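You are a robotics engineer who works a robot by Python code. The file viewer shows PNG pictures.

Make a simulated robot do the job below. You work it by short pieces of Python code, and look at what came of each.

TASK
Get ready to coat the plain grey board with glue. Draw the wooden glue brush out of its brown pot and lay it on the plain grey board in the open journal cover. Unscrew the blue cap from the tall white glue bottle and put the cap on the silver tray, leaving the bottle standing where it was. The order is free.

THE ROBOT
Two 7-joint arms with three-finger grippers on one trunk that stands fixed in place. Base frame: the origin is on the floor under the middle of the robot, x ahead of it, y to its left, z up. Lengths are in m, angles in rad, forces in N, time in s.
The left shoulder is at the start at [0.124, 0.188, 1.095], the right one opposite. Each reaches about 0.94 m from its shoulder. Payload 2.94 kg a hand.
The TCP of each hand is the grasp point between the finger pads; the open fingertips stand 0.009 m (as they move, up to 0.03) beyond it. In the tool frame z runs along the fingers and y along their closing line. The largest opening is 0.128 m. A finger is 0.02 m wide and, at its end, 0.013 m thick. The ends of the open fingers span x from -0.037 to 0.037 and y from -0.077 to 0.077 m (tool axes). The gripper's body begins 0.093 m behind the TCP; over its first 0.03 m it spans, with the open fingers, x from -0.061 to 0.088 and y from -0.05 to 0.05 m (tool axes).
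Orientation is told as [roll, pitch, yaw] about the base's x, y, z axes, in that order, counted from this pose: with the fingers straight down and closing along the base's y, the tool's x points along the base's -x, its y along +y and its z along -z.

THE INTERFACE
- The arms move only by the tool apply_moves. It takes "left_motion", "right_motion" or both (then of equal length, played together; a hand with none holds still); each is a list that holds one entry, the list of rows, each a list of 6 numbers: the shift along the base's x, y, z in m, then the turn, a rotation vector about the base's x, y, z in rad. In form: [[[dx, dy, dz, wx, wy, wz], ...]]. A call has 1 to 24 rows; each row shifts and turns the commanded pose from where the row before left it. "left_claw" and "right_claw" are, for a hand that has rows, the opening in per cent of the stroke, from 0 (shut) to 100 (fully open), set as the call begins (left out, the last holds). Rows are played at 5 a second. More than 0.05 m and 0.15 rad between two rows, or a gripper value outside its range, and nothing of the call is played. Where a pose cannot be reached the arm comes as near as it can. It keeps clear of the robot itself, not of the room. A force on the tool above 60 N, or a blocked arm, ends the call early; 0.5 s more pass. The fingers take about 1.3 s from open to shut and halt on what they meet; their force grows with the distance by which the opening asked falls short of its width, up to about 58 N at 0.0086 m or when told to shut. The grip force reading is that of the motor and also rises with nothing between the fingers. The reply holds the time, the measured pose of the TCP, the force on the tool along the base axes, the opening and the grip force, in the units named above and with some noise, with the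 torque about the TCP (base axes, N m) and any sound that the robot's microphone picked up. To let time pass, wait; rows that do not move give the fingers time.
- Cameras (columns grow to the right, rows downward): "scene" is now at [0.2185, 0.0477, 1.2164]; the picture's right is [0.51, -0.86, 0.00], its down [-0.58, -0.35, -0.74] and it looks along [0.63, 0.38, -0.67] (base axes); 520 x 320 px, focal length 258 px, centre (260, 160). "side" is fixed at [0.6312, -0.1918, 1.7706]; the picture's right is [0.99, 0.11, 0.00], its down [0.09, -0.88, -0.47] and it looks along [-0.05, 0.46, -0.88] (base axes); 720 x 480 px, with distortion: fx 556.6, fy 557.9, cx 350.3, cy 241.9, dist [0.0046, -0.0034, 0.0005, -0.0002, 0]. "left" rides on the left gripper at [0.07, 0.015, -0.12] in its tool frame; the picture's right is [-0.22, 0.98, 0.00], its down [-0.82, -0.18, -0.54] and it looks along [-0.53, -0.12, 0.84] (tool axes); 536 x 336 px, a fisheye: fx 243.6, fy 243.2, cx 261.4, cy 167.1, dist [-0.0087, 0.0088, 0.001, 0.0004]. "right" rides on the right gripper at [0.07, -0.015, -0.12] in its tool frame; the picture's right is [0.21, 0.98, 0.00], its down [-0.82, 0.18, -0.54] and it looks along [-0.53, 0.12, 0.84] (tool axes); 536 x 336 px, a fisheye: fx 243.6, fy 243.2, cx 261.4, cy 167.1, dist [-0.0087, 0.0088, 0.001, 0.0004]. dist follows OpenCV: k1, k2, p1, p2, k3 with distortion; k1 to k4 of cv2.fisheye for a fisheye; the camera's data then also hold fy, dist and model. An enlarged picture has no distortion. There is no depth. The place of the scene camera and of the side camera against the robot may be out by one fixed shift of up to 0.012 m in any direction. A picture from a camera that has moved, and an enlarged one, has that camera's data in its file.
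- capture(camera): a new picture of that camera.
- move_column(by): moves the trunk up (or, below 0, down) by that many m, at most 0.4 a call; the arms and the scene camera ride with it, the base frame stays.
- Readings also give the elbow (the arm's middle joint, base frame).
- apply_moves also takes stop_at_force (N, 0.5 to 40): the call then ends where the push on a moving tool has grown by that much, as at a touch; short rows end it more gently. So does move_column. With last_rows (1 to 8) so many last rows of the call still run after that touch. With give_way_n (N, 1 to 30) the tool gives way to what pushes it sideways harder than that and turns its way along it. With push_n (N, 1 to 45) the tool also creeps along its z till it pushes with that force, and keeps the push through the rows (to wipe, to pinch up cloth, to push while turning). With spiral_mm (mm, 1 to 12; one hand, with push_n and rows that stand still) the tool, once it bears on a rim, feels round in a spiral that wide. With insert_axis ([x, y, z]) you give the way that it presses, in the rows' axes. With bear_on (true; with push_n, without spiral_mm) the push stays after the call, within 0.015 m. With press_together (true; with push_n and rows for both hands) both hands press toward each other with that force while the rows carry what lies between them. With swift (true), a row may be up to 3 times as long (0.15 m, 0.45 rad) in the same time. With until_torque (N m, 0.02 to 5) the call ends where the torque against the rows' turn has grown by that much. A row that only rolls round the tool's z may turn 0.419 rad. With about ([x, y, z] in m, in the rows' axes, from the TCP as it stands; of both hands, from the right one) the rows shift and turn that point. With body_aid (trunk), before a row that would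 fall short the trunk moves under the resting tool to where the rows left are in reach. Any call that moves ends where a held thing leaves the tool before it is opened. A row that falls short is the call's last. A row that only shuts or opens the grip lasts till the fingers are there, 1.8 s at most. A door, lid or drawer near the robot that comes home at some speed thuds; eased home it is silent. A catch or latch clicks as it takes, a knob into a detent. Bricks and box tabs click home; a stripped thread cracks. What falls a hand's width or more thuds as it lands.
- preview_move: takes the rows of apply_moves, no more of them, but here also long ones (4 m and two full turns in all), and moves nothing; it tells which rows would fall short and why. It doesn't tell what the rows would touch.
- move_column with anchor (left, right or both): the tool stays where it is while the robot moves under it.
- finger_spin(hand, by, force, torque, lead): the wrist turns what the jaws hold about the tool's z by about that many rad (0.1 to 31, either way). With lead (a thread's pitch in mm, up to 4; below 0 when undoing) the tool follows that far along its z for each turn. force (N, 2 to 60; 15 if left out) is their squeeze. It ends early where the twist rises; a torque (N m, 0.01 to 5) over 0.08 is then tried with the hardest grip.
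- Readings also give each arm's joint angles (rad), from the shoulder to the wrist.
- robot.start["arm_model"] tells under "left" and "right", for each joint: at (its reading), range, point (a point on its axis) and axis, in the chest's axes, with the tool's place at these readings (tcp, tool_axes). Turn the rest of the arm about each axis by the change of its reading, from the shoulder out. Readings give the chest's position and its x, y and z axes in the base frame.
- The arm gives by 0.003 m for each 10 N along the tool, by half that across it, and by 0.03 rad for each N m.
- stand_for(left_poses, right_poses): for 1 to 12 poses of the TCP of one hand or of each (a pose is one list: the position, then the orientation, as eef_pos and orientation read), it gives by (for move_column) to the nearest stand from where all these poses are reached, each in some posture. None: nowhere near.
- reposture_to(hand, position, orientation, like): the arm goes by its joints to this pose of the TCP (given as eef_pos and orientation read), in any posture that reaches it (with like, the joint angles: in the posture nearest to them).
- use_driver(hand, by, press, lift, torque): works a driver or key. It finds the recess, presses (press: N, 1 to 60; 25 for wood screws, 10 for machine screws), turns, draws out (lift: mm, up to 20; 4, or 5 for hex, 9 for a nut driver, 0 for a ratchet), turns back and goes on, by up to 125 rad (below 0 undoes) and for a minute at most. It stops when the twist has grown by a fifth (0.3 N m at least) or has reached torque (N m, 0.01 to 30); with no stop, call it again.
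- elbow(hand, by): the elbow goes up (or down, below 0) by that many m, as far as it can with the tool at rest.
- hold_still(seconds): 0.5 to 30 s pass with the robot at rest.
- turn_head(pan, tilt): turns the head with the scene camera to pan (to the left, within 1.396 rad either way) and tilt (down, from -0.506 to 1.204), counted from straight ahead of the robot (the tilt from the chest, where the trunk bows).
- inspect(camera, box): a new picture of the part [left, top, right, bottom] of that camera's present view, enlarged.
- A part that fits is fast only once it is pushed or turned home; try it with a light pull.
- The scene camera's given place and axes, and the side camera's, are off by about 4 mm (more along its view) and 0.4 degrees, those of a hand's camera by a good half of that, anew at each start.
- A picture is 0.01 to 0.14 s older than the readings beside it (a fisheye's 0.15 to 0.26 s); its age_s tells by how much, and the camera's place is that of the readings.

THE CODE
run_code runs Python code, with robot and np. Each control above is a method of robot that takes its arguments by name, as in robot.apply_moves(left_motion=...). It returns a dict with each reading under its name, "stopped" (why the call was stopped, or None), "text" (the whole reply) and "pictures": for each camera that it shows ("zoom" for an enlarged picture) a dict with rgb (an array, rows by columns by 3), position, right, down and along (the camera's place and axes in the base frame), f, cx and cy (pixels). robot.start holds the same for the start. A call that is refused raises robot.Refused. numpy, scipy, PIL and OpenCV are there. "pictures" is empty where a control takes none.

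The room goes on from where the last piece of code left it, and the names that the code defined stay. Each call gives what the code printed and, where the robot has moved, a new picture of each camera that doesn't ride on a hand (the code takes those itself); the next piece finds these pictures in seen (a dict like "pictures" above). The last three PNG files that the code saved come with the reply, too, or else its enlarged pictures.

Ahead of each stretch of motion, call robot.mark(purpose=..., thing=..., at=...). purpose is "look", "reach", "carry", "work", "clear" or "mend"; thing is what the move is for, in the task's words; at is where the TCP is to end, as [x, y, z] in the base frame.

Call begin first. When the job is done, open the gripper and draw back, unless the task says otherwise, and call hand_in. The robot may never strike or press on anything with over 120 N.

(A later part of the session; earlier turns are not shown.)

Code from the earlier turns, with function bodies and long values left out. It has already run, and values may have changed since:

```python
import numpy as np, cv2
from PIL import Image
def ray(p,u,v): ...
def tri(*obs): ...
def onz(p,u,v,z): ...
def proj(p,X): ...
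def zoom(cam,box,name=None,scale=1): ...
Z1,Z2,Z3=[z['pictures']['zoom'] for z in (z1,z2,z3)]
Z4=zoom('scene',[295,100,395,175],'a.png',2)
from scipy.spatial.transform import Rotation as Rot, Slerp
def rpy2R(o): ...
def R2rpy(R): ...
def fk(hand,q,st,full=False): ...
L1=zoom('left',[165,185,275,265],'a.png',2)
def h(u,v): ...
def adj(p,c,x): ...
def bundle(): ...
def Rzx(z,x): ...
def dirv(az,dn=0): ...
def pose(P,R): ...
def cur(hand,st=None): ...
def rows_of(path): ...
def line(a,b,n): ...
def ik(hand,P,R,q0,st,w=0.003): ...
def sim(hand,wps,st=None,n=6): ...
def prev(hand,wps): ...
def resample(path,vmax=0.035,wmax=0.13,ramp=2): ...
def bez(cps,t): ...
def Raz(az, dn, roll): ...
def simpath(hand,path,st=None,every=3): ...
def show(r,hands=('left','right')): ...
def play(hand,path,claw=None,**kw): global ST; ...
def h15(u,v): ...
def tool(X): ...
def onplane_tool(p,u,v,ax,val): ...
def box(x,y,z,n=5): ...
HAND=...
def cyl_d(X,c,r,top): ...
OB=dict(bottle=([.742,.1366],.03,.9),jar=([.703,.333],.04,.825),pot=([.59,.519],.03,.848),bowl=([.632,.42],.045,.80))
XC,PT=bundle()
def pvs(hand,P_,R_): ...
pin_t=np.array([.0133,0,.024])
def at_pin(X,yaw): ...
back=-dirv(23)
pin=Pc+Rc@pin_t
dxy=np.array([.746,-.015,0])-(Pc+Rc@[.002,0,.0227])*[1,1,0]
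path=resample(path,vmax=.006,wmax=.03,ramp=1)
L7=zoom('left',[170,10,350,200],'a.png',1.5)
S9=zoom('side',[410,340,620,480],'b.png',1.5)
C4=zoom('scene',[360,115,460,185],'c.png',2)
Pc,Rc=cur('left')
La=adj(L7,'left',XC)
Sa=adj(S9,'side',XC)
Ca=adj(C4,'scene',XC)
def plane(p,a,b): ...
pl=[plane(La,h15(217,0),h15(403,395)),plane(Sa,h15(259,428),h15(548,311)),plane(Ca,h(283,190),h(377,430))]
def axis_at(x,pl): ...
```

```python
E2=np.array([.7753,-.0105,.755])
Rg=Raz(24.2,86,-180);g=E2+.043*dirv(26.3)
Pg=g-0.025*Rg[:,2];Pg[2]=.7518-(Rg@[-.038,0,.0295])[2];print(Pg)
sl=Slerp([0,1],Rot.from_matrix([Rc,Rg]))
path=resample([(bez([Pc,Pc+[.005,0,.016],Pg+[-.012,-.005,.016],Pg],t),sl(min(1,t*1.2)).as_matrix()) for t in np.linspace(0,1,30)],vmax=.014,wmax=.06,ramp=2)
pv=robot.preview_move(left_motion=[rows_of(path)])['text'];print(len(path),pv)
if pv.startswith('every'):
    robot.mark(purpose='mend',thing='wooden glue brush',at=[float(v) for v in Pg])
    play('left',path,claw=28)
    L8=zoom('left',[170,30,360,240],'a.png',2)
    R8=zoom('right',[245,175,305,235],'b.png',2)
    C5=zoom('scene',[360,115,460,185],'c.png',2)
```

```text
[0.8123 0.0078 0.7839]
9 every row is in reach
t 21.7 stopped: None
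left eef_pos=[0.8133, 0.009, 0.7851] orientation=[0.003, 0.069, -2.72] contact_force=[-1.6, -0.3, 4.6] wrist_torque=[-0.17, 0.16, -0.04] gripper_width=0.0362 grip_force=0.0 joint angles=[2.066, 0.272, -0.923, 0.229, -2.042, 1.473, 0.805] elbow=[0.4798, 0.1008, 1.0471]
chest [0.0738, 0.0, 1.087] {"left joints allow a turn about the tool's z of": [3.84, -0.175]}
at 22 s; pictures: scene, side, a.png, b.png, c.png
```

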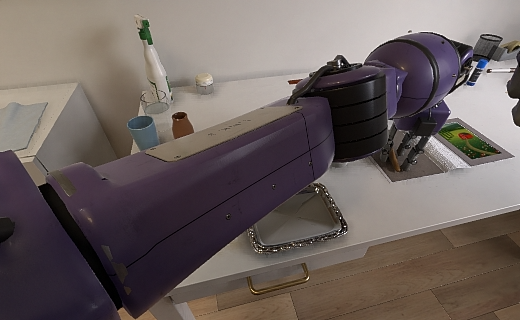

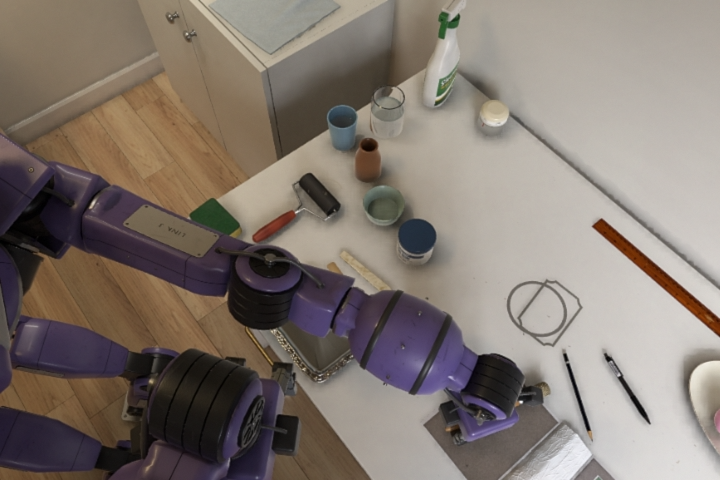

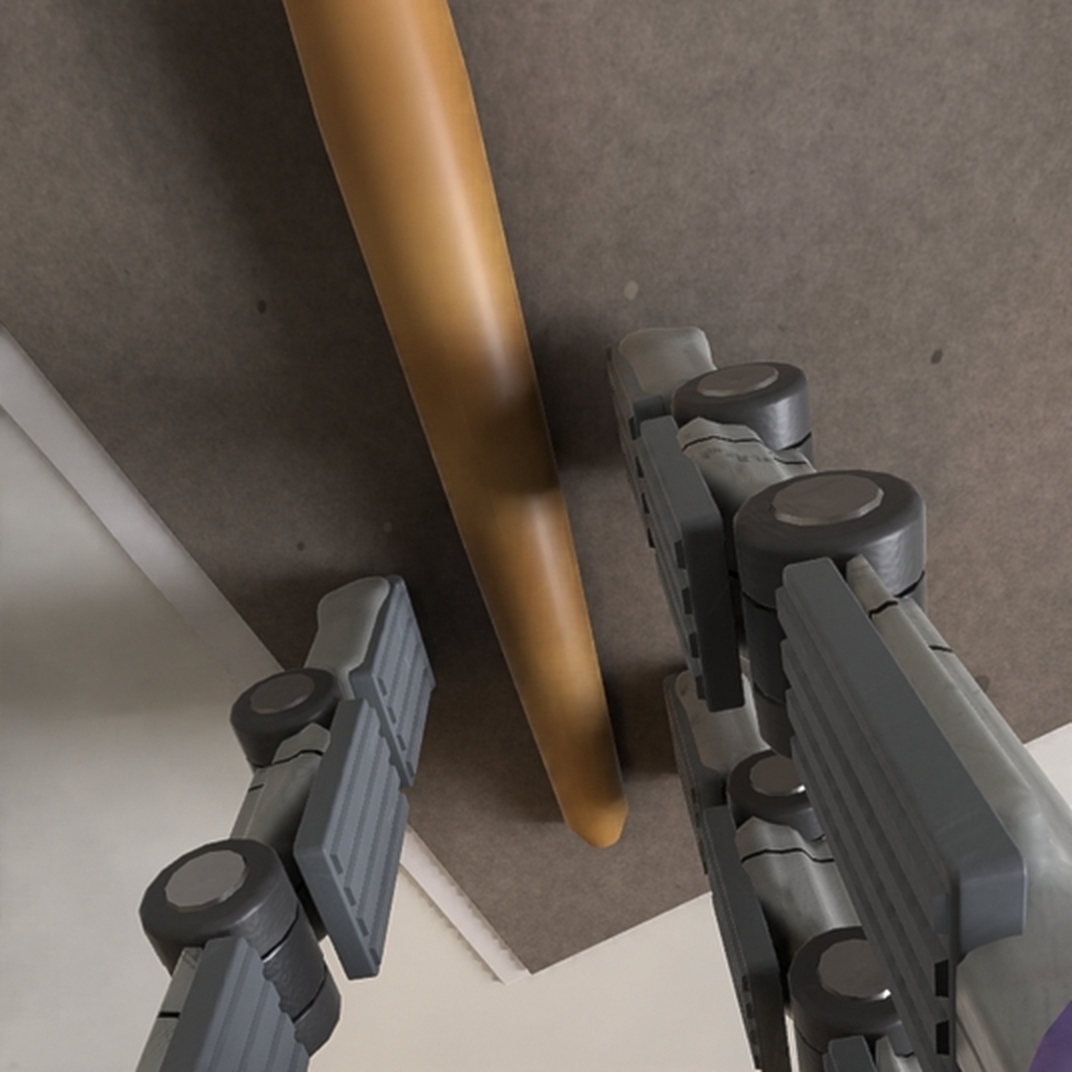

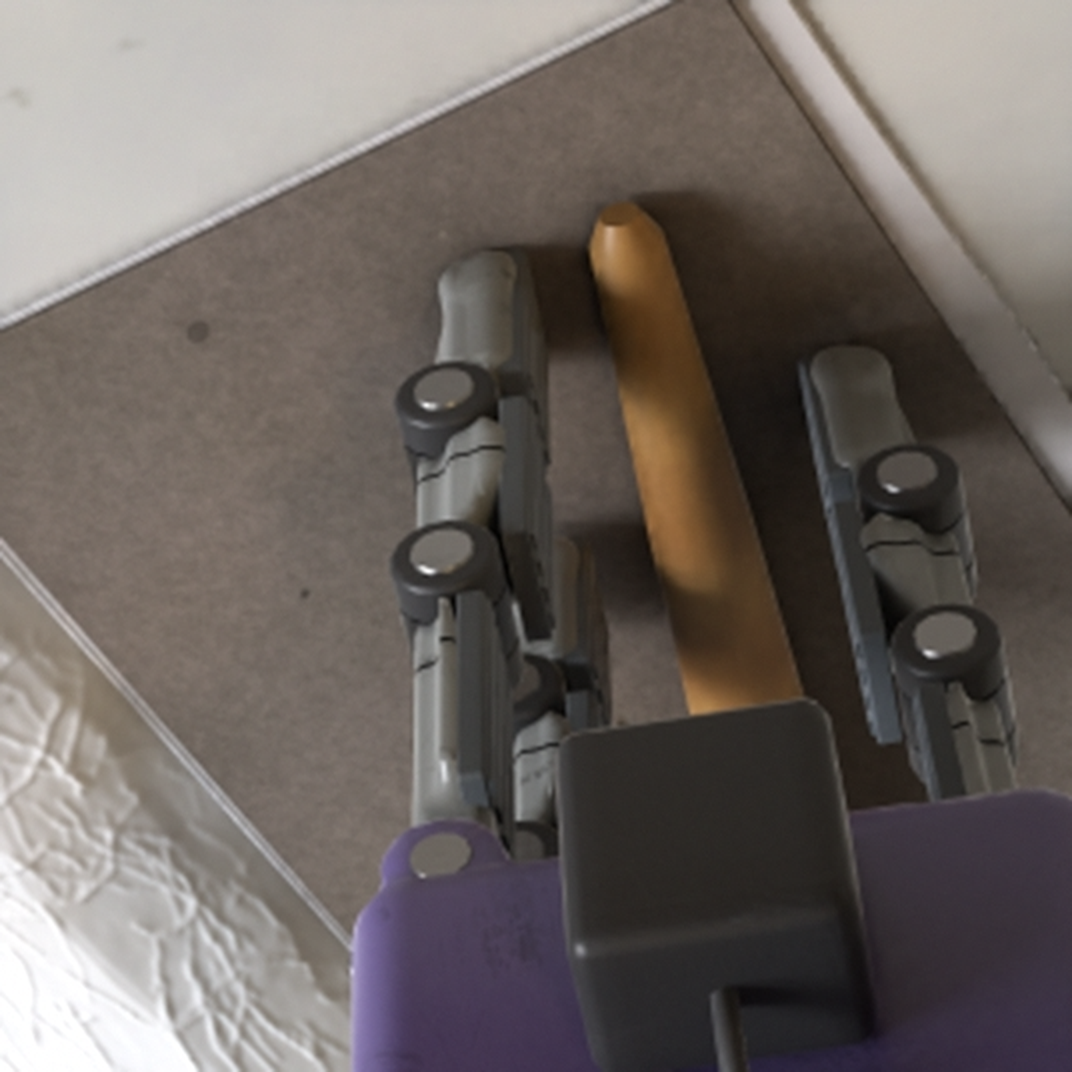

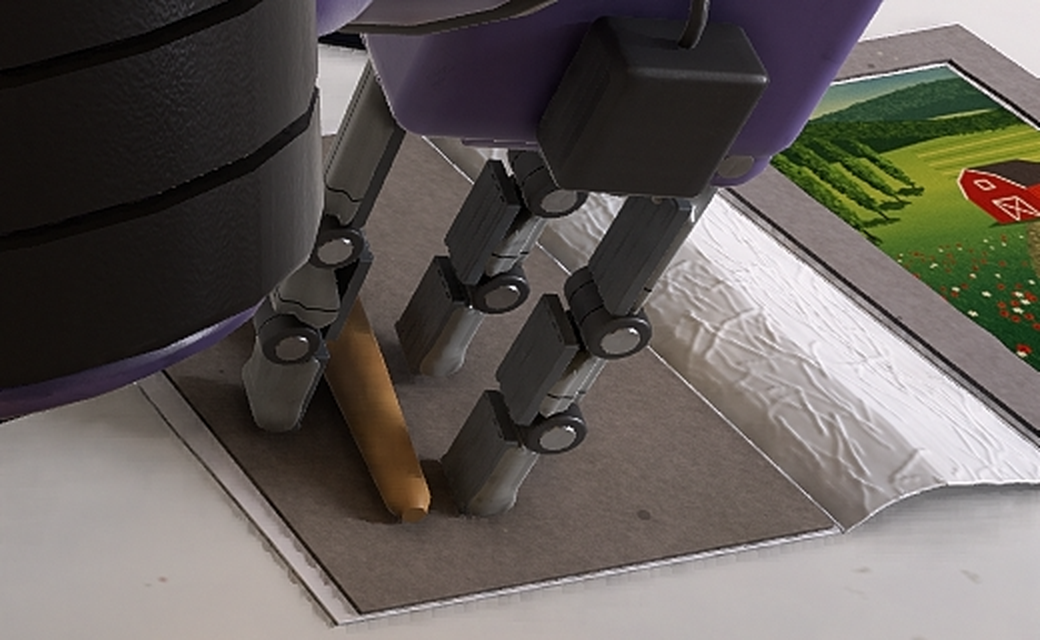

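```python
Pc,Rc=cur('left')
d=0.001*Rc[:,1]
ST=robot.apply_moves(left_motion=[[[0,0,.0026,0,0,0],[float(d[0]),float(d[1]),0,0,0,0],[0]*6,[0]*6,[0]*6]],left_claw=9.2)
show(ST,('left',))
L9=zoom('left',[170,30,360,240],'a.png',2)
C6=zoom('scene',[360,115,460,185],'c.png',2)
```

```text
t 22.7 stopped: None
left eef_pos=[0.8122, 0.008, 0.786] orientation=[0.003, 0.067, -2.718] contact_force=[0.3, 0.0, 0.9] wrist_torque=[0.03, 0.04, -0.01] gripper_width=0.0144 grip_force=10.5 joint angles=[2.054, 0.291, -0.904, 0.283, -2.061, 1.492, 0.829] elbow=[0.4777, 0.1093, 1.0482]
chest [0.0747, -0.0006, 1.0867] {'left_mean force': [-0.18, -0.21, 0.21], 'right_mean force': [0.33, 0.0, -0.16], "left joints allow a turn about the tool's z of": [3.84, -0.524]}
at 23 s; pictures: scene, side, a.png, c.png
```

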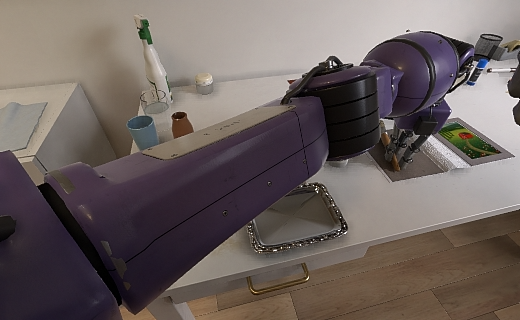

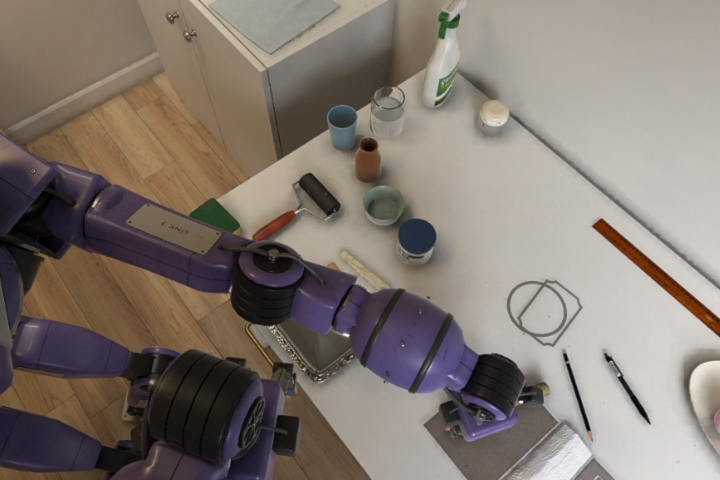

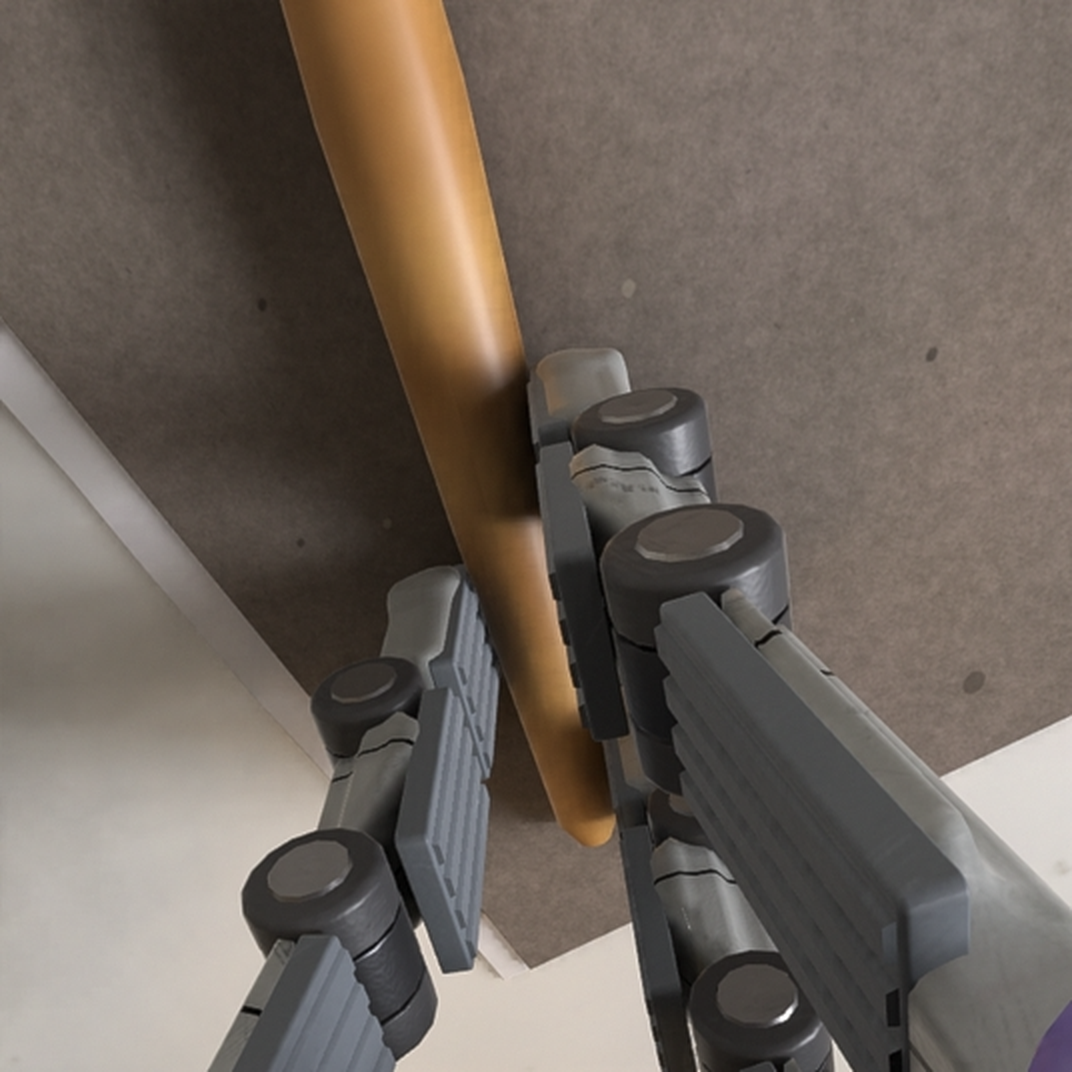

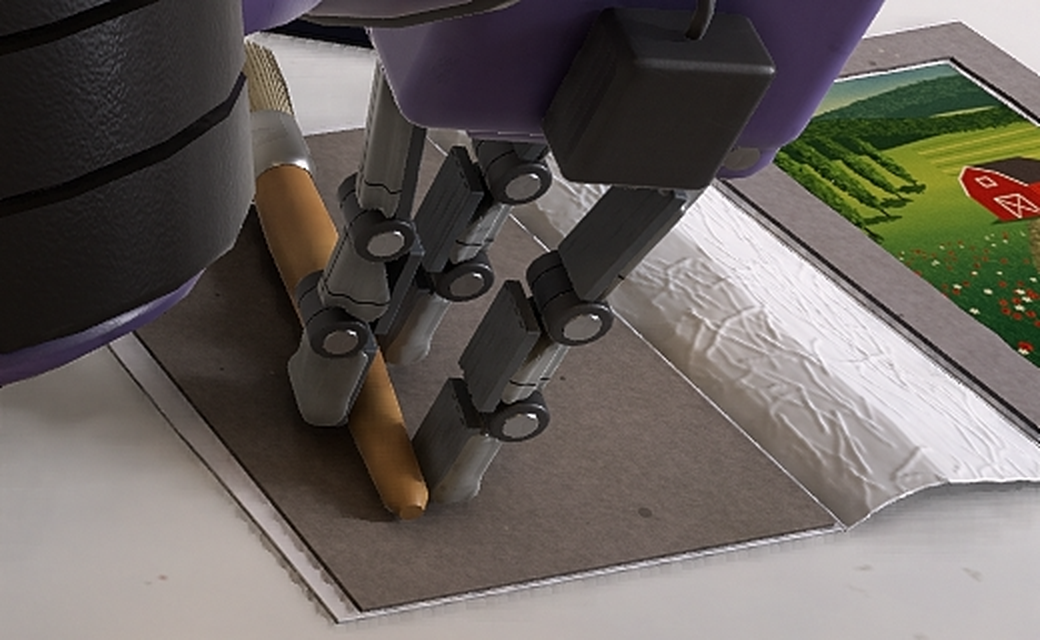

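```python
Pc,Rc=cur('left')
Et=tool(E2);E3=np.array([.755,-.0195,.755])
path=[]
for t in np.linspace(0,1,41):
    k=3*t*t-2*t**3
    R_=Rot.from_euler('z',np.radians(-11.5*k)).as_matrix()@Rc
    X=E2+(E3-E2)*k+[0,0,.006*4*t*(1-t)+.0003*t]
    path.append((X-R_@Et,R_))
path=resample(path,vmax=.006,wmax=.04,ramp=1);print(len(path),path[-1][0])
robot.mark(purpose='mend',thing='wooden glue brush',at=[float(v) for v in path[-1][0]])
play('left',path)
L10=zoom('left',[170,30,360,240],'a.png',1.5)
S10=zoom('side',[410,340,620,480],'b.png',1.5)
```

```text
8 [ 0.7948 -0.0087  0.7863]
t 24.3 stopped: None
left eef_pos=[0.7947, -0.0103, 0.7848] orientation=[-0.001, 0.07, -2.916] contact_force=[1.6, 0.3, 1.0] wrist_torque=[-0.02, 0.09, -0.04] gripper_width=0.0144 grip_force=10.9 joint angles=[1.974, 0.38, -0.92, 0.585, -2.053, 1.555, 0.801] elbow=[0.4851, 0.1473, 1.0256]
chest [0.0747, -0.0004, 1.0867] {"left joints allow a turn about the tool's z of": [3.84, -2.269]}
at 24 s; pictures: scene, side, a.png, b.png
```

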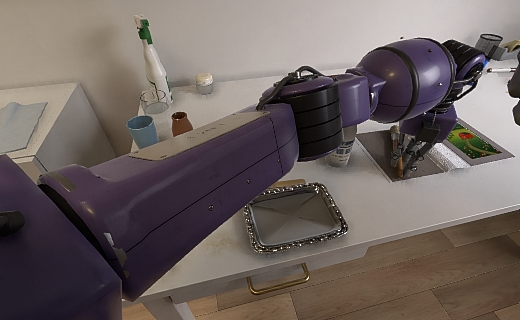

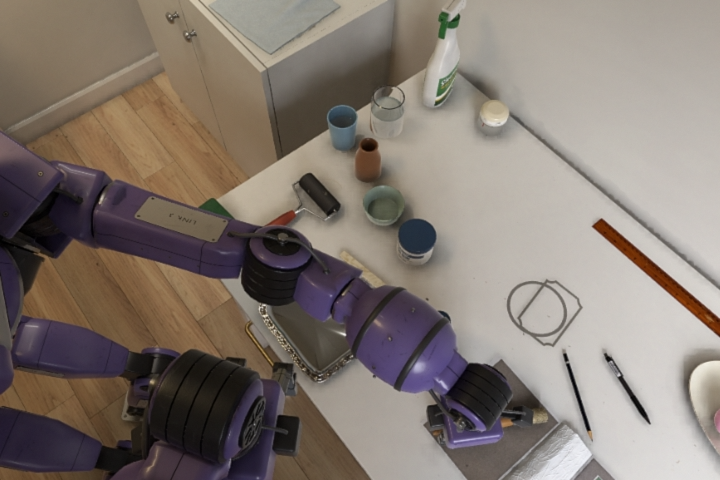

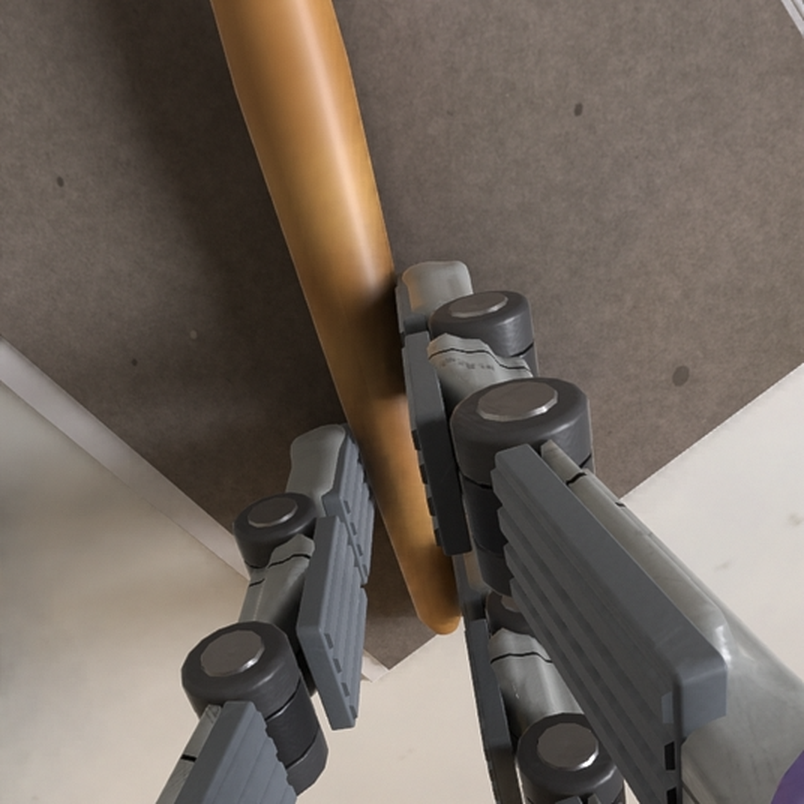

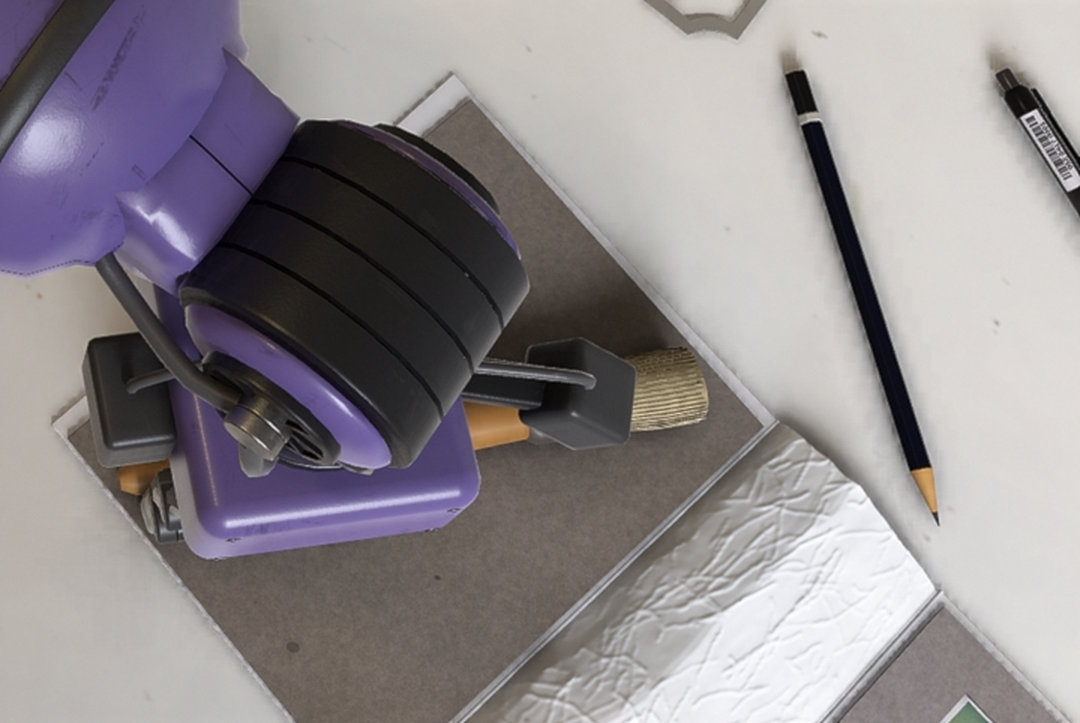

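```python
CAP=PT['cap'].copy();print(CAP)
def sil(p,u,v,c):
    o,d=ray(p,u,v);d2=d[:2];t=(c[:2]-o[:2])@d2/(d2@d2);X=o+d*t
    return round(float(np.cross(np.r_[d2/np.linalg.norm(d2),0],np.r_[X[:2]-c[:2],0])[2]),4),round(float(X[2]),4)
Z2a=adj(Z2,'side',XC);L1a=adj(L1,'left',XC);Z4a=adj(Z4,'scene',XC)
for nm,p in (('side',Z2a),('left',L1a),('scene',Z4a)):
    im=p['rgb'].astype(int);m=((im[...,2]-im[...,0]>3)&(im.sum(2)<300)).astype(np.uint8)
    m=cv2.morphologyEx(m,cv2.MORPH_CLOSE,np.ones((3,3)))
    n,lab=cv2.connectedComponents(m);u,v=proj(p,CAP)[0];vs,us=np.nonzero(lab==lab[int(v),int(u)])
    r=[sil(p,a,b,CAP)[0] for a,b in zip(us,vs)];print(nm,'cap',min(r),max(r),max(r)-min(r))
print('body',[sil(L1a,*h(*a),CAP) for a in ((667,285),(856,300),(636,460),(846,480),(624,535),(841,555))])
def front(p,u,v,c,r):
    o,d=ray(p,u,v);e=o[:2]-c[:2];A=d[:2]@d[:2];B=2*e@d[:2];C=e@e-r*r;t=(-B-np.sqrt(B*B-4*A*C))/2/A;return o+d*t
print('cap bottom',front(L1a,*h(722,589),CAP,.0175),front(Z4a,*h(533,189),CAP,.0175),'label top',front(L1a,*h(745,421),CAP,.028),'base',front(L1a,*h(765,219),CAP,.026))
BG=np.array([CAP[0],CAP[1],.805])
for roll,tl in ((180,12),(0,24)):
    for az in (35,50,65):
        R_=Raz(az,tl,roll);P_=BG-.008*R_[:,2]
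        print('roll',roll,'az',az,np.degrees(Rot.from_matrix(R_@cur('right')[1].T).magnitude()))
        sim('right',[(P_-.07*dirv(az)+[0,0,.02],R_),(P_,R_)],n=10)
```

```text
[0.7428 0.1348 0.8963]
side cap -0.0176 0.0164 0.034
left cap -0.0175 0.0168 0.0343
scene cap -0.0175 0.0168 0.0343
body [(-0.0288, 0.7524), (0.0292, 0.7505), (-0.0292, 0.8257), (0.0293, 0.8257), (-0.0289, 0.853), (0.029, 0.8529)]
cap bottom [0.7259 0.1394 0.8817] [0.7256 0.1315 0.8804] label top [0.7163 0.1439 0.8332] base [0.7179 0.1424 0.7455]
roll 180 az 35 152.95144778282344
[0.679 0.09  0.827] q [ 0.87  0.11 -0.22  1.92 -2.86  0.77 -0.13] err 0.000 elb [ 0.22 -0.19  0.72] wr [ 0.49 -0.04  0.88]
[0.736 0.13  0.807] q [ 1.01  0.01 -0.16  1.65 -2.84  0.66 -0.25] err 0.000 elb [ 0.26 -0.14  0.74] wr [ 0.55 -0.    0.86]
roll 180 az 50 141.62799128864162
[0.693 0.075 0.827] q [ 1.08  0.65 -0.53  1.81 -2.39  0.48  0.01] err 0.000 elb [ 0.32 -0.34  0.81] wr [ 0.54 -0.1   0.88]
[0.738 0.129 0.807] q [ 1.2   0.5  -0.56  1.57 -2.35  0.43 -0.11] err 0.000 elb [ 0.35 -0.28  0.81] wr [ 0.59 -0.05  0.86]
roll 180 az 65 130.60952932332904
[0.71  0.064 0.827] q [ 1.38  0.93 -0.92  1.59 -0.98  0.27 -1.08] err 0.000 elb [ 0.38 -0.39  0.92] wr [ 0.61 -0.15  0.88]
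[0.739 0.128 0.807] q [ 1.46  0.74 -0.96  1.39 -1.    0.27 -1.11] err 0.000 elb [ 0.41 -0.32  0.9 ] wr [ 0.64 -0.08  0.86]
roll 0 az 35 73.85692150086486
[0.679 0.09  0.828] q [ 1.11  0.48 -0.51  1.95 -2.86  0.99 -2.74] err 0.006 elb [ 0.32 -0.29  0.79] wr [ 0.5  -0.04  0.93]
[0.737 0.131 0.808] q [ 1.23  0.4  -0.54  1.67 -2.86  0.86 -2.77] err 0.006 elb [ 0.35 -0.24  0.8 ] wr [0.56 0.   0.91]
roll 0 az 50 81.15015779290256
[0.693 0.076 0.828] q [ 1.51  0.97 -1.07  1.85 -2.6   0.48 -2.41] err 0.000 elb [ 0.4  -0.39  0.95] wr [ 0.55 -0.09  0.93]
[0.738 0.129 0.808] q [ 1.6   0.8  -1.12  1.61 -2.56  0.43 -2.47] err 0.000 elb [ 0.43 -0.33  0.94] wr [ 0.6  -0.04  0.91]
roll 0 az 65 90.06167688256251
[0.71  0.065 0.828] q [ 2.1   1.04 -1.88  1.64 -2.07 -0.17 -2.64] err 0.000 elb [ 0.45 -0.36  1.1 ] wr [ 0.62 -0.13  0.93]
[0.74  0.128 0.808] q [ 2.06  0.84 -1.83  1.44 -2.17 -0.15 -2.51] err 0.000 elb [ 0.47 -0.3   1.08] wr [ 0.65 -0.07  0.91]
at 24 s; pictures: none, as the robot has not moved
```

```python
def Rdown(psi): return Rzx([0,0,-1],dirv(psi))
OFF=np.array([.0133,0,0])
def cap_pose(psi,z,c=None):
    c=CAP if c is None else c
    R_=Rdown(psi);return np.array([c[0],c[1],z])-R_@OFF,R_
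def ss(t): t=np.clip(t,0,1);return 3*t*t-2*t**3
def prof(n,ramp=2):
    w=np.array([min(1,(i+1)/(ramp+1),(n-i)/(ramp+1)) for i in range(n)]);return np.r_[0,np.cumsum(w)]/w.sum()
PSI0=-190;RAZ=60;RT=14
Pc,Rc=cur('left');Pr,Rr=cur('right')
upL=(Pc+[-.012,0,.06],Rdown(13))
Rb=Raz(RAZ,RT,180);BG=np.array([CAP[0],CAP[1],.805]);Pb=BG-.008*Rb[:,2];preb=Pb-.065*dirv(RAZ)+[0,0,.015]
N=28
hv=cap_pose(PSI0,.952)
sl=Slerp([0,1],Rot.from_matrix([Rr,Rb]))
LP=[(bez([upL[0],upL[0]+[-.03,0,.13],hv[0]+[0,-.05,.06],hv[0]],1-(1-t)**2),Rdown(13+(PSI0-13)*t)) for t in prof(N)]
RP=[(bez([Pr,Pr+[.09,.02,-.09],preb-.05*dirv(RAZ)+[0,0,.04],preb],t),sl(min(1,t)).as_matrix()) for t in prof(N,4)]
print('left-bottle',min(cyl_d(HAND@R.T+P,*OB['bottle']) for P,R in LP[:-6]))
from scipy.spatial.distance import cdist
print('hand-hand',[round(float(cdist(HAND@a[1].T+a[0],HAND@b[1].T+b[0]).min()),2) for a,b in zip(LP,RP)])
Lw=[(Pc,Rc)]+LP[::3]+[LP[-1],cap_pose(PSI0,.913)]+[cap_pose(PSI0+a,.913) for a in np.linspace(0,315,10)[1:]]
Rw=[(Pr,Rr)]+RP[::3]+[RP[-1]]+[(Pb,Rb)]*10
print(robot.preview_move(left_motion=[rows_of(Lw)],right_motion=[rows_of(Rw)])['text'])
sim('left',Lw[1:],n=2);sim('right',Rw[1:-9],n=2)
```

```text
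left-bottle 0.02825820984293137
hand-hand [0.16, 0.16, 0.14, 0.12, 0.1, 0.09, 0.09, 0.11, 0.11, 0.11, 0.09, 0.08, 0.08, 0.08, 0.07, 0.06, 0.05, 0.05, 0.05, 0.05, 0.05, 0.05, 0.05, 0.05, 0.06, 0.06, 0.06, 0.07, 0.07]
every row is in reach
[ 0.783 -0.01   0.845] q [ 2.05  0.41 -0.91  0.59 -1.98  1.69  0.8 ] err 0.000 elb [0.49 0.15 1.06] wr [ 0.78 -0.01  1.08]
[ 0.771 -0.005  0.896] q [ 2.09  0.48 -0.93  0.72 -1.91  1.77  0.6 ] err 0.000 elb [0.49 0.17 1.08] wr [ 0.77 -0.    1.13]
[0.762 0.018 0.947] q [ 2.14  0.58 -0.96  0.82 -1.82  1.84  0.22] err 0.000 elb [0.49 0.2  1.1 ] wr [0.76 0.02 1.18]
[0.758 0.046 0.972] q [ 2.17  0.66 -1.    0.88 -1.75  1.86 -0.18] err 0.000 elb [0.49 0.23 1.12] wr [0.76 0.05 1.21]
[0.756 0.073 0.98 ] q [ 2.18  0.73 -1.04  0.92 -1.69  1.85 -0.61] err 0.000 elb [0.48 0.25 1.13] wr [0.76 0.07 1.22]
[0.756 0.096 0.977] q [ 2.18  0.79 -1.09  0.96 -1.64  1.83 -1.03] err 0.000 elb [0.48 0.27 1.13] wr [0.76 0.1  1.22]
[0.756 0.113 0.969] q [ 2.17  0.83 -1.13  0.98 -1.61  1.8  -1.45] err 0.000 elb [0.47 0.28 1.13] wr [0.76 0.11 1.21]
[0.756 0.124 0.961] q [ 2.17  0.86 -1.16  1.   -1.59  1.77 -1.87] err 0.000 elb [0.47 0.29 1.13] wr [0.76 0.12 1.2 ]
[0.756 0.13  0.954] q [ 2.17  0.88 -1.19  1.02 -1.56  1.75 -2.28] err 0.000 elb [0.47 0.3  1.13] wr [0.76 0.13 1.19]
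[0.756 0.132 0.952] q [ 2.17  0.89 -1.22  1.02 -1.55  1.74 -2.65] err 0.000 elb [0.47 0.3  1.13] wr [0.76 0.13 1.19]
[0.756 0.132 0.952] q [ 2.18  0.89 -1.25  1.02 -1.53  1.72 -2.69] err 0.000 elb [0.47 0.3  1.14] wr [0.76 0.13 1.19]
[0.756 0.132 0.913] q [ 2.14  0.89 -1.28  1.05 -1.53  1.66 -2.68] err 0.000 elb [0.47 0.31 1.12] wr [0.76 0.13 1.15]
[0.755 0.14  0.913] q [ 2.14  0.91 -1.3   1.06 -1.51  1.64 -2.07] err 0.000 elb [0.47 0.31 1.12] wr [0.75 0.14 1.15]
[0.749 0.146 0.913] q [ 2.15  0.94 -1.33  1.1  -1.49  1.63 -1.45] err 0.000 elb [0.46 0.32 1.13] wr [0.75 0.15 1.15]
[0.742 0.148 0.913] q [ 2.16  0.97 -1.36  1.15 -1.46  1.61 -0.82] err 0.000 elb [0.46 0.33 1.13] wr [0.74 0.15 1.15]
[0.734 0.145 0.913] q [ 2.17  0.99 -1.39  1.19 -1.44  1.6  -0.18] err 0.000 elb [0.46 0.33 1.14] wr [0.73 0.14 1.15]
[0.73  0.138 0.913] q [ 2.19  0.99 -1.42  1.21 -1.42  1.58  0.45] err 0.000 elb [0.46 0.33 1.14] wr [0.73 0.14 1.15]
[0.73  0.13  0.913] q [ 2.22  0.98 -1.46  1.21 -1.4   1.56  1.07] err 0.000 elb [0.46 0.33 1.15] wr [0.73 0.13 1.15]
[0.735 0.124 0.913] q [ 2.24  0.95 -1.49  1.18 -1.37  1.55  1.67] err 0.000 elb [0.46 0.32 1.15] wr [0.74 0.12 1.15]
[0.743 0.121 0.913] q [ 2.26  0.93 -1.53  1.13 -1.35  1.54  2.25] err 0.000 elb [0.46 0.31 1.16] wr [0.74 0.12 1.15]
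[0.75  0.124 0.913] q [ 2.28  0.91 -1.58  1.08 -1.32  1.52  2.83] err 0.000 elb [0.46 0.3  1.16] wr [0.75 0.12 1.15]
[ 0.51  -0.116  1.098] q [ 2.28  1.23 -0.96  1.89 -1.15  1.97 -1.84] err 0.000 elb [ 0.4  -0.4   1.19] wr [ 0.51 -0.12  1.34]
[ 0.524 -0.113  1.084] q [ 2.27  1.25 -1.02  1.85 -1.13  1.88 -1.82] err 0.000 elb [ 0.4  -0.41  1.19] wr [ 0.53 -0.13  1.32]
[ 0.555 -0.099  1.049] q [ 2.18  1.27 -1.06  1.77 -1.1   1.71 -1.74] err 0.000 elb [ 0.4  -0.42  1.17] wr [ 0.58 -0.16  1.28]
[ 0.586 -0.077  1.009] q [ 2.07  1.27 -1.07  1.71 -1.06  1.51 -1.65] err 0.000 elb [ 0.4  -0.42  1.14] wr [ 0.61 -0.18  1.22]
[ 0.615 -0.05   0.968] q [ 1.95  1.25 -1.08  1.67 -1.02  1.29 -1.55] err 0.000 elb [ 0.4  -0.43  1.11] wr [ 0.64 -0.19  1.16]
[ 0.641 -0.021  0.928] q [ 1.83  1.21 -1.08  1.64 -0.99  1.05 -1.44] err 0.000 elb [ 0.4  -0.43  1.08] wr [ 0.65 -0.19  1.09]
[0.664 0.008 0.891] q [ 1.71  1.16 -1.08  1.64 -0.97  0.79 -1.33] err 0.000 elb [ 0.4  -0.42  1.04] wr [ 0.64 -0.19  1.02]
[0.684 0.036 0.859] q [ 1.62  1.1  -1.09  1.64 -0.96  0.52 -1.21] err 0.000 elb [ 0.4  -0.42  1.  ] wr [ 0.63 -0.17  0.96]
[0.699 0.059 0.834] q [ 1.57  1.04 -1.15  1.66 -0.96  0.22 -1.06] err 0.000 elb [ 0.4  -0.4   0.98] wr [ 0.61 -0.15  0.91]
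[0.706 0.071 0.823] q [ 1.58  1.01 -1.24  1.67 -0.92  0.02 -0.98] err 0.000 elb [ 0.4  -0.4   0.97] wr [ 0.59 -0.13  0.88]
[0.706 0.072 0.822] q [ 1.58  1.01 -1.25  1.68 -0.91 -0.01 -0.98] err 0.000 elb [ 0.41 -0.39  0.97] wr [ 0.59 -0.13  0.88]
[0.739 0.128 0.807] q [ 1.63  0.83 -1.26  1.48 -0.92  0.02 -0.99] err 0.000 elb [ 0.43 -0.34  0.95] wr [ 0.62 -0.07  0.86]
at 24 s; pictures: scene, side
```

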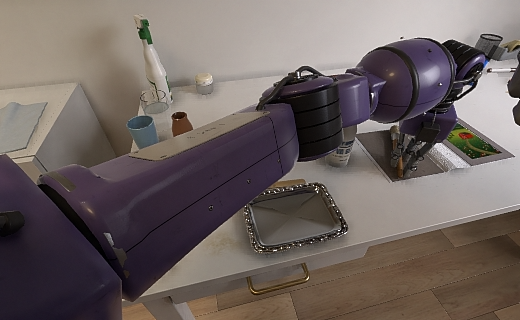

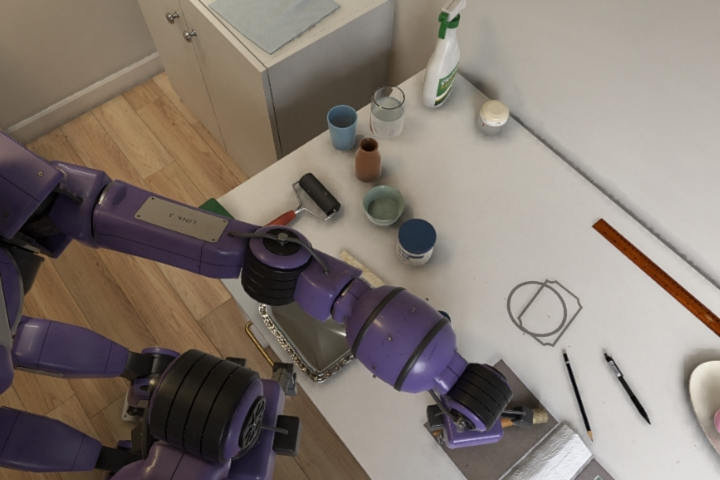

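```python
robot.mark(purpose='clear',thing='wooden glue brush',at=[float(v) for v in upL[0]])
Ru=Raz(13,87,-180)
path=[(Pc,Rc)]*4+[(Pc+[0,0,.006],Rc),(Pc+[-.001,0,.02],Rc),(Pc+[-.005,0,.04],Rc),(upL[0],Ru)]
play('left',path,claw=45)
S11=zoom('side',[410,340,620,480],'b.png',1.5)
R9=zoom('right',[215,155,335,255],'c.png',1.5)
```

```text
t 26.8 stopped: None
left eef_pos=[0.7845, -0.0084, 0.8445] orientation=[0.0, 0.053, -2.917] contact_force=[0.1, -1.0, -0.4] wrist_torque=[-0.02, -0.02, -0.02] gripper_width=0.0568 grip_force=0.2 joint angles=[2.0, 0.438, -0.852, 0.719, -2.059, 1.693, 0.855] elbow=[0.4866, 0.1662, 1.0441]
chest [0.0745, 0.0014, 1.0882] {"left joints allow a turn about the tool's z of": [3.84, -2.269]}
at 27 s; pictures: scene, side, b.png, c.png
```

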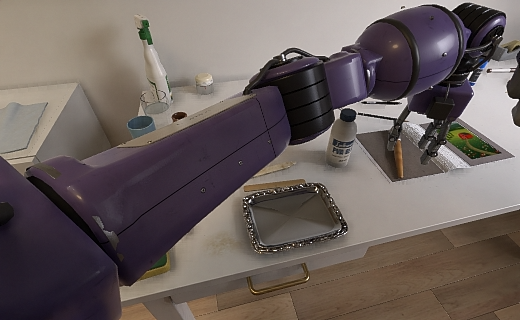

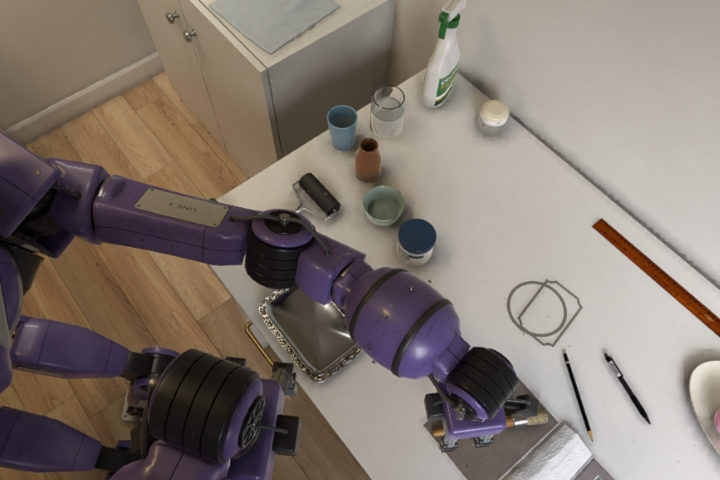

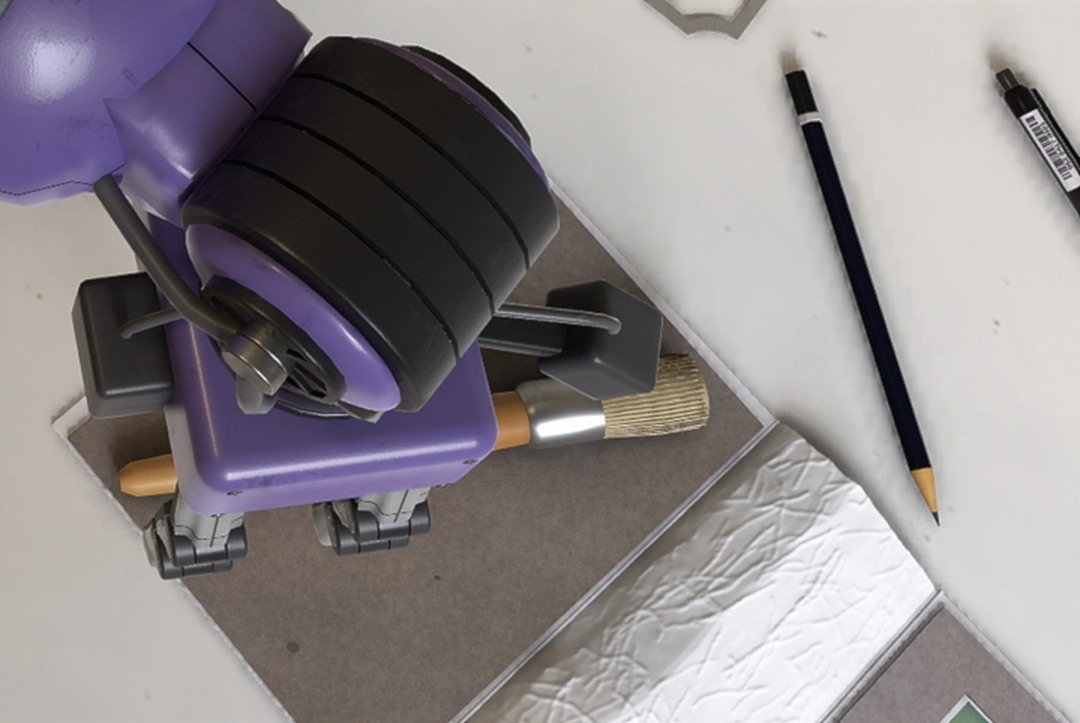

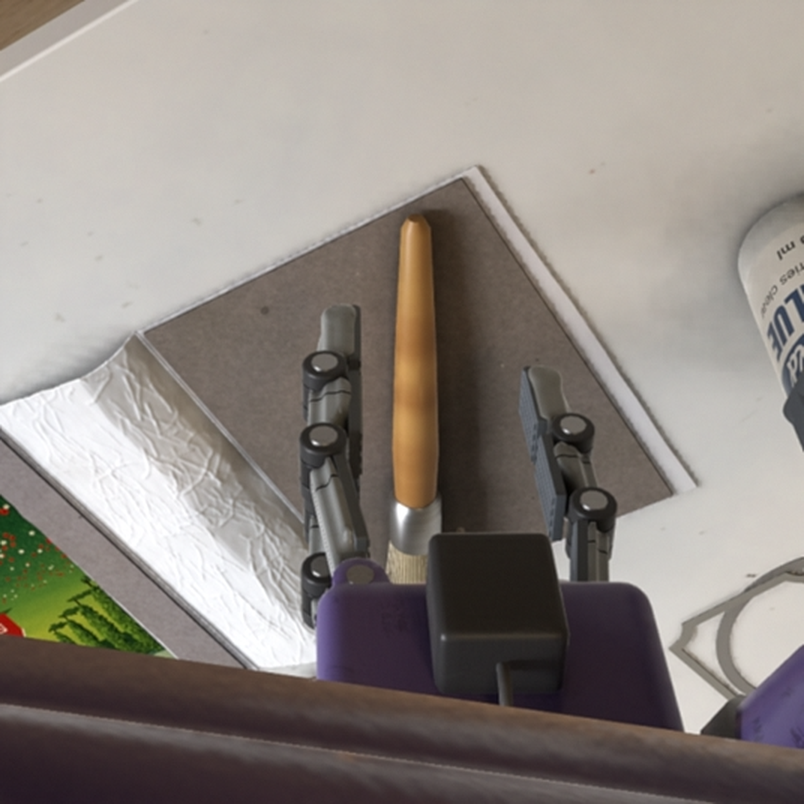

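```python
RAZ=65;RT=14
Pc,Rc=cur('left');Pr,Rr=cur('right')
Rb=Raz(RAZ,RT,180);BG=np.array([CAP[0],CAP[1],.807]);Pb=BG-.008*Rb[:,2];preb=Pb-.06*dirv(RAZ)+[0,0,.012]
N=24;hv=cap_pose(-178,.955)
sl=Slerp([0,1],Rot.from_matrix([Rr,Rb]))
LP=[(bez([Pc,Pc+[-.025,0,.16],hv[0]+[0,-.05,.06],hv[0]],1-(1-t)**2.2),Rot.from_rotvec(dirv(103)*np.radians(-3*(1-t))).as_matrix()@Rdown(13+(-178-13)*t)) for t in prof(N,1)]
LP[0]=(Pc,Rc)
RP=[(bez([Pr,Pr+[.07,-.01,-.11],preb-.06*dirv(RAZ)+[0,0,.04],preb],t),sl(min(1,t)).as_matrix()) for t in prof(N,4)]
print('left-bottle',min(cyl_d(HAND@R.T+P,*OB['bottle']) for P,R in LP),'right-bottle',min(cyl_d(HAND@R.T+P,*OB['bottle']) for P,R in RP),'right lowest',min((HAND@R.T+P)[:,2].min() for P,R in RP+[(Pb,Rb)]))
print('hand-hand',min(float(cdist(HAND@a[1].T+a[0],HAND@b[1].T+b[0]).min()) for a,b in zip(LP,RP)))
lr,rr=rows_of(LP),rows_of(RP)
print([np.linalg.norm(np.array(r)[:,a:a+3],axis=1).max() for r in (lr,rr) for a in (0,3)])
pv=robot.preview_move(left_motion=[lr],right_motion=[rr])['text'];print(pv)
if pv.startswith('every'):
    robot.mark(purpose='reach',thing='tall white glue bottle',at=[float(v) for v in Pb])
    ST=robot.apply_moves(left_motion=[lr],right_motion=[rr],right_claw=72);show(ST)
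    print(hv[0],preb)
    PL6=robot.capture(camera='left')['pictures']['left'];PR6=robot.capture(camera='right')['pictures']['right']
    Image.fromarray(PL6['rgb']).resize((1072,672),Image.LANCZOS).save('a.png')
    Image.fromarray(PR6['rgb']).resize((1072,672),Image.LANCZOS).save('b.png')
    C7=zoom('scene',[295,70,415,190],'c.png',2)
```

```text
left-bottle 0.024997749467987274 right-bottle 0.0010796366647295441 right lowest 0.7657767764245955
hand-hand 0.054715071122972046
[np.float64(0.03691492868299887), np.float64(0.14495605778982384), np.float64(0.023084343735471802), np.float64(0.11333409536757426)]
every row is in reach
t 32.1 stopped: None
left eef_pos=[0.7546, 0.1322, 0.956] orientation=[0.002, 0.003, 0.062] contact_force=[0.0, 0.0, 0.1] wrist_torque=[0.01, 0.01, 0.03] gripper_width=0.0568 grip_force=0.1 joint angles=[2.065, 0.833, -0.953, 1.012, -1.745, 1.862, -2.461] elbow=[0.4741, 0.2919, 1.1062]
right eef_pos=[0.7116, 0.0733, 0.8207] orientation=[-0.005, 1.323, -2.017] contact_force=[-0.1, 0.3, 0.3] wrist_torque=[0.01, -0.02, -0.02] gripper_width=0.0922 grip_force=0.1 joint angles=[1.463, 0.942, -1.037, 1.583, -0.941, 0.222, -1.061] elbow=[0.3954, -0.3861, 0.9377]
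chest [0.0744, 0.0016, 1.0882] {"left joints allow a turn about the tool's z of": [0.524, -5.411], "right joints allow a turn about the tool's z of": [1.745, -2.094]}
[0.756  0.1352 0.955 ] [0.7141 0.0734 0.8209]
at 32 s; pictures: scene, side, a.png, b.png, c.png
```

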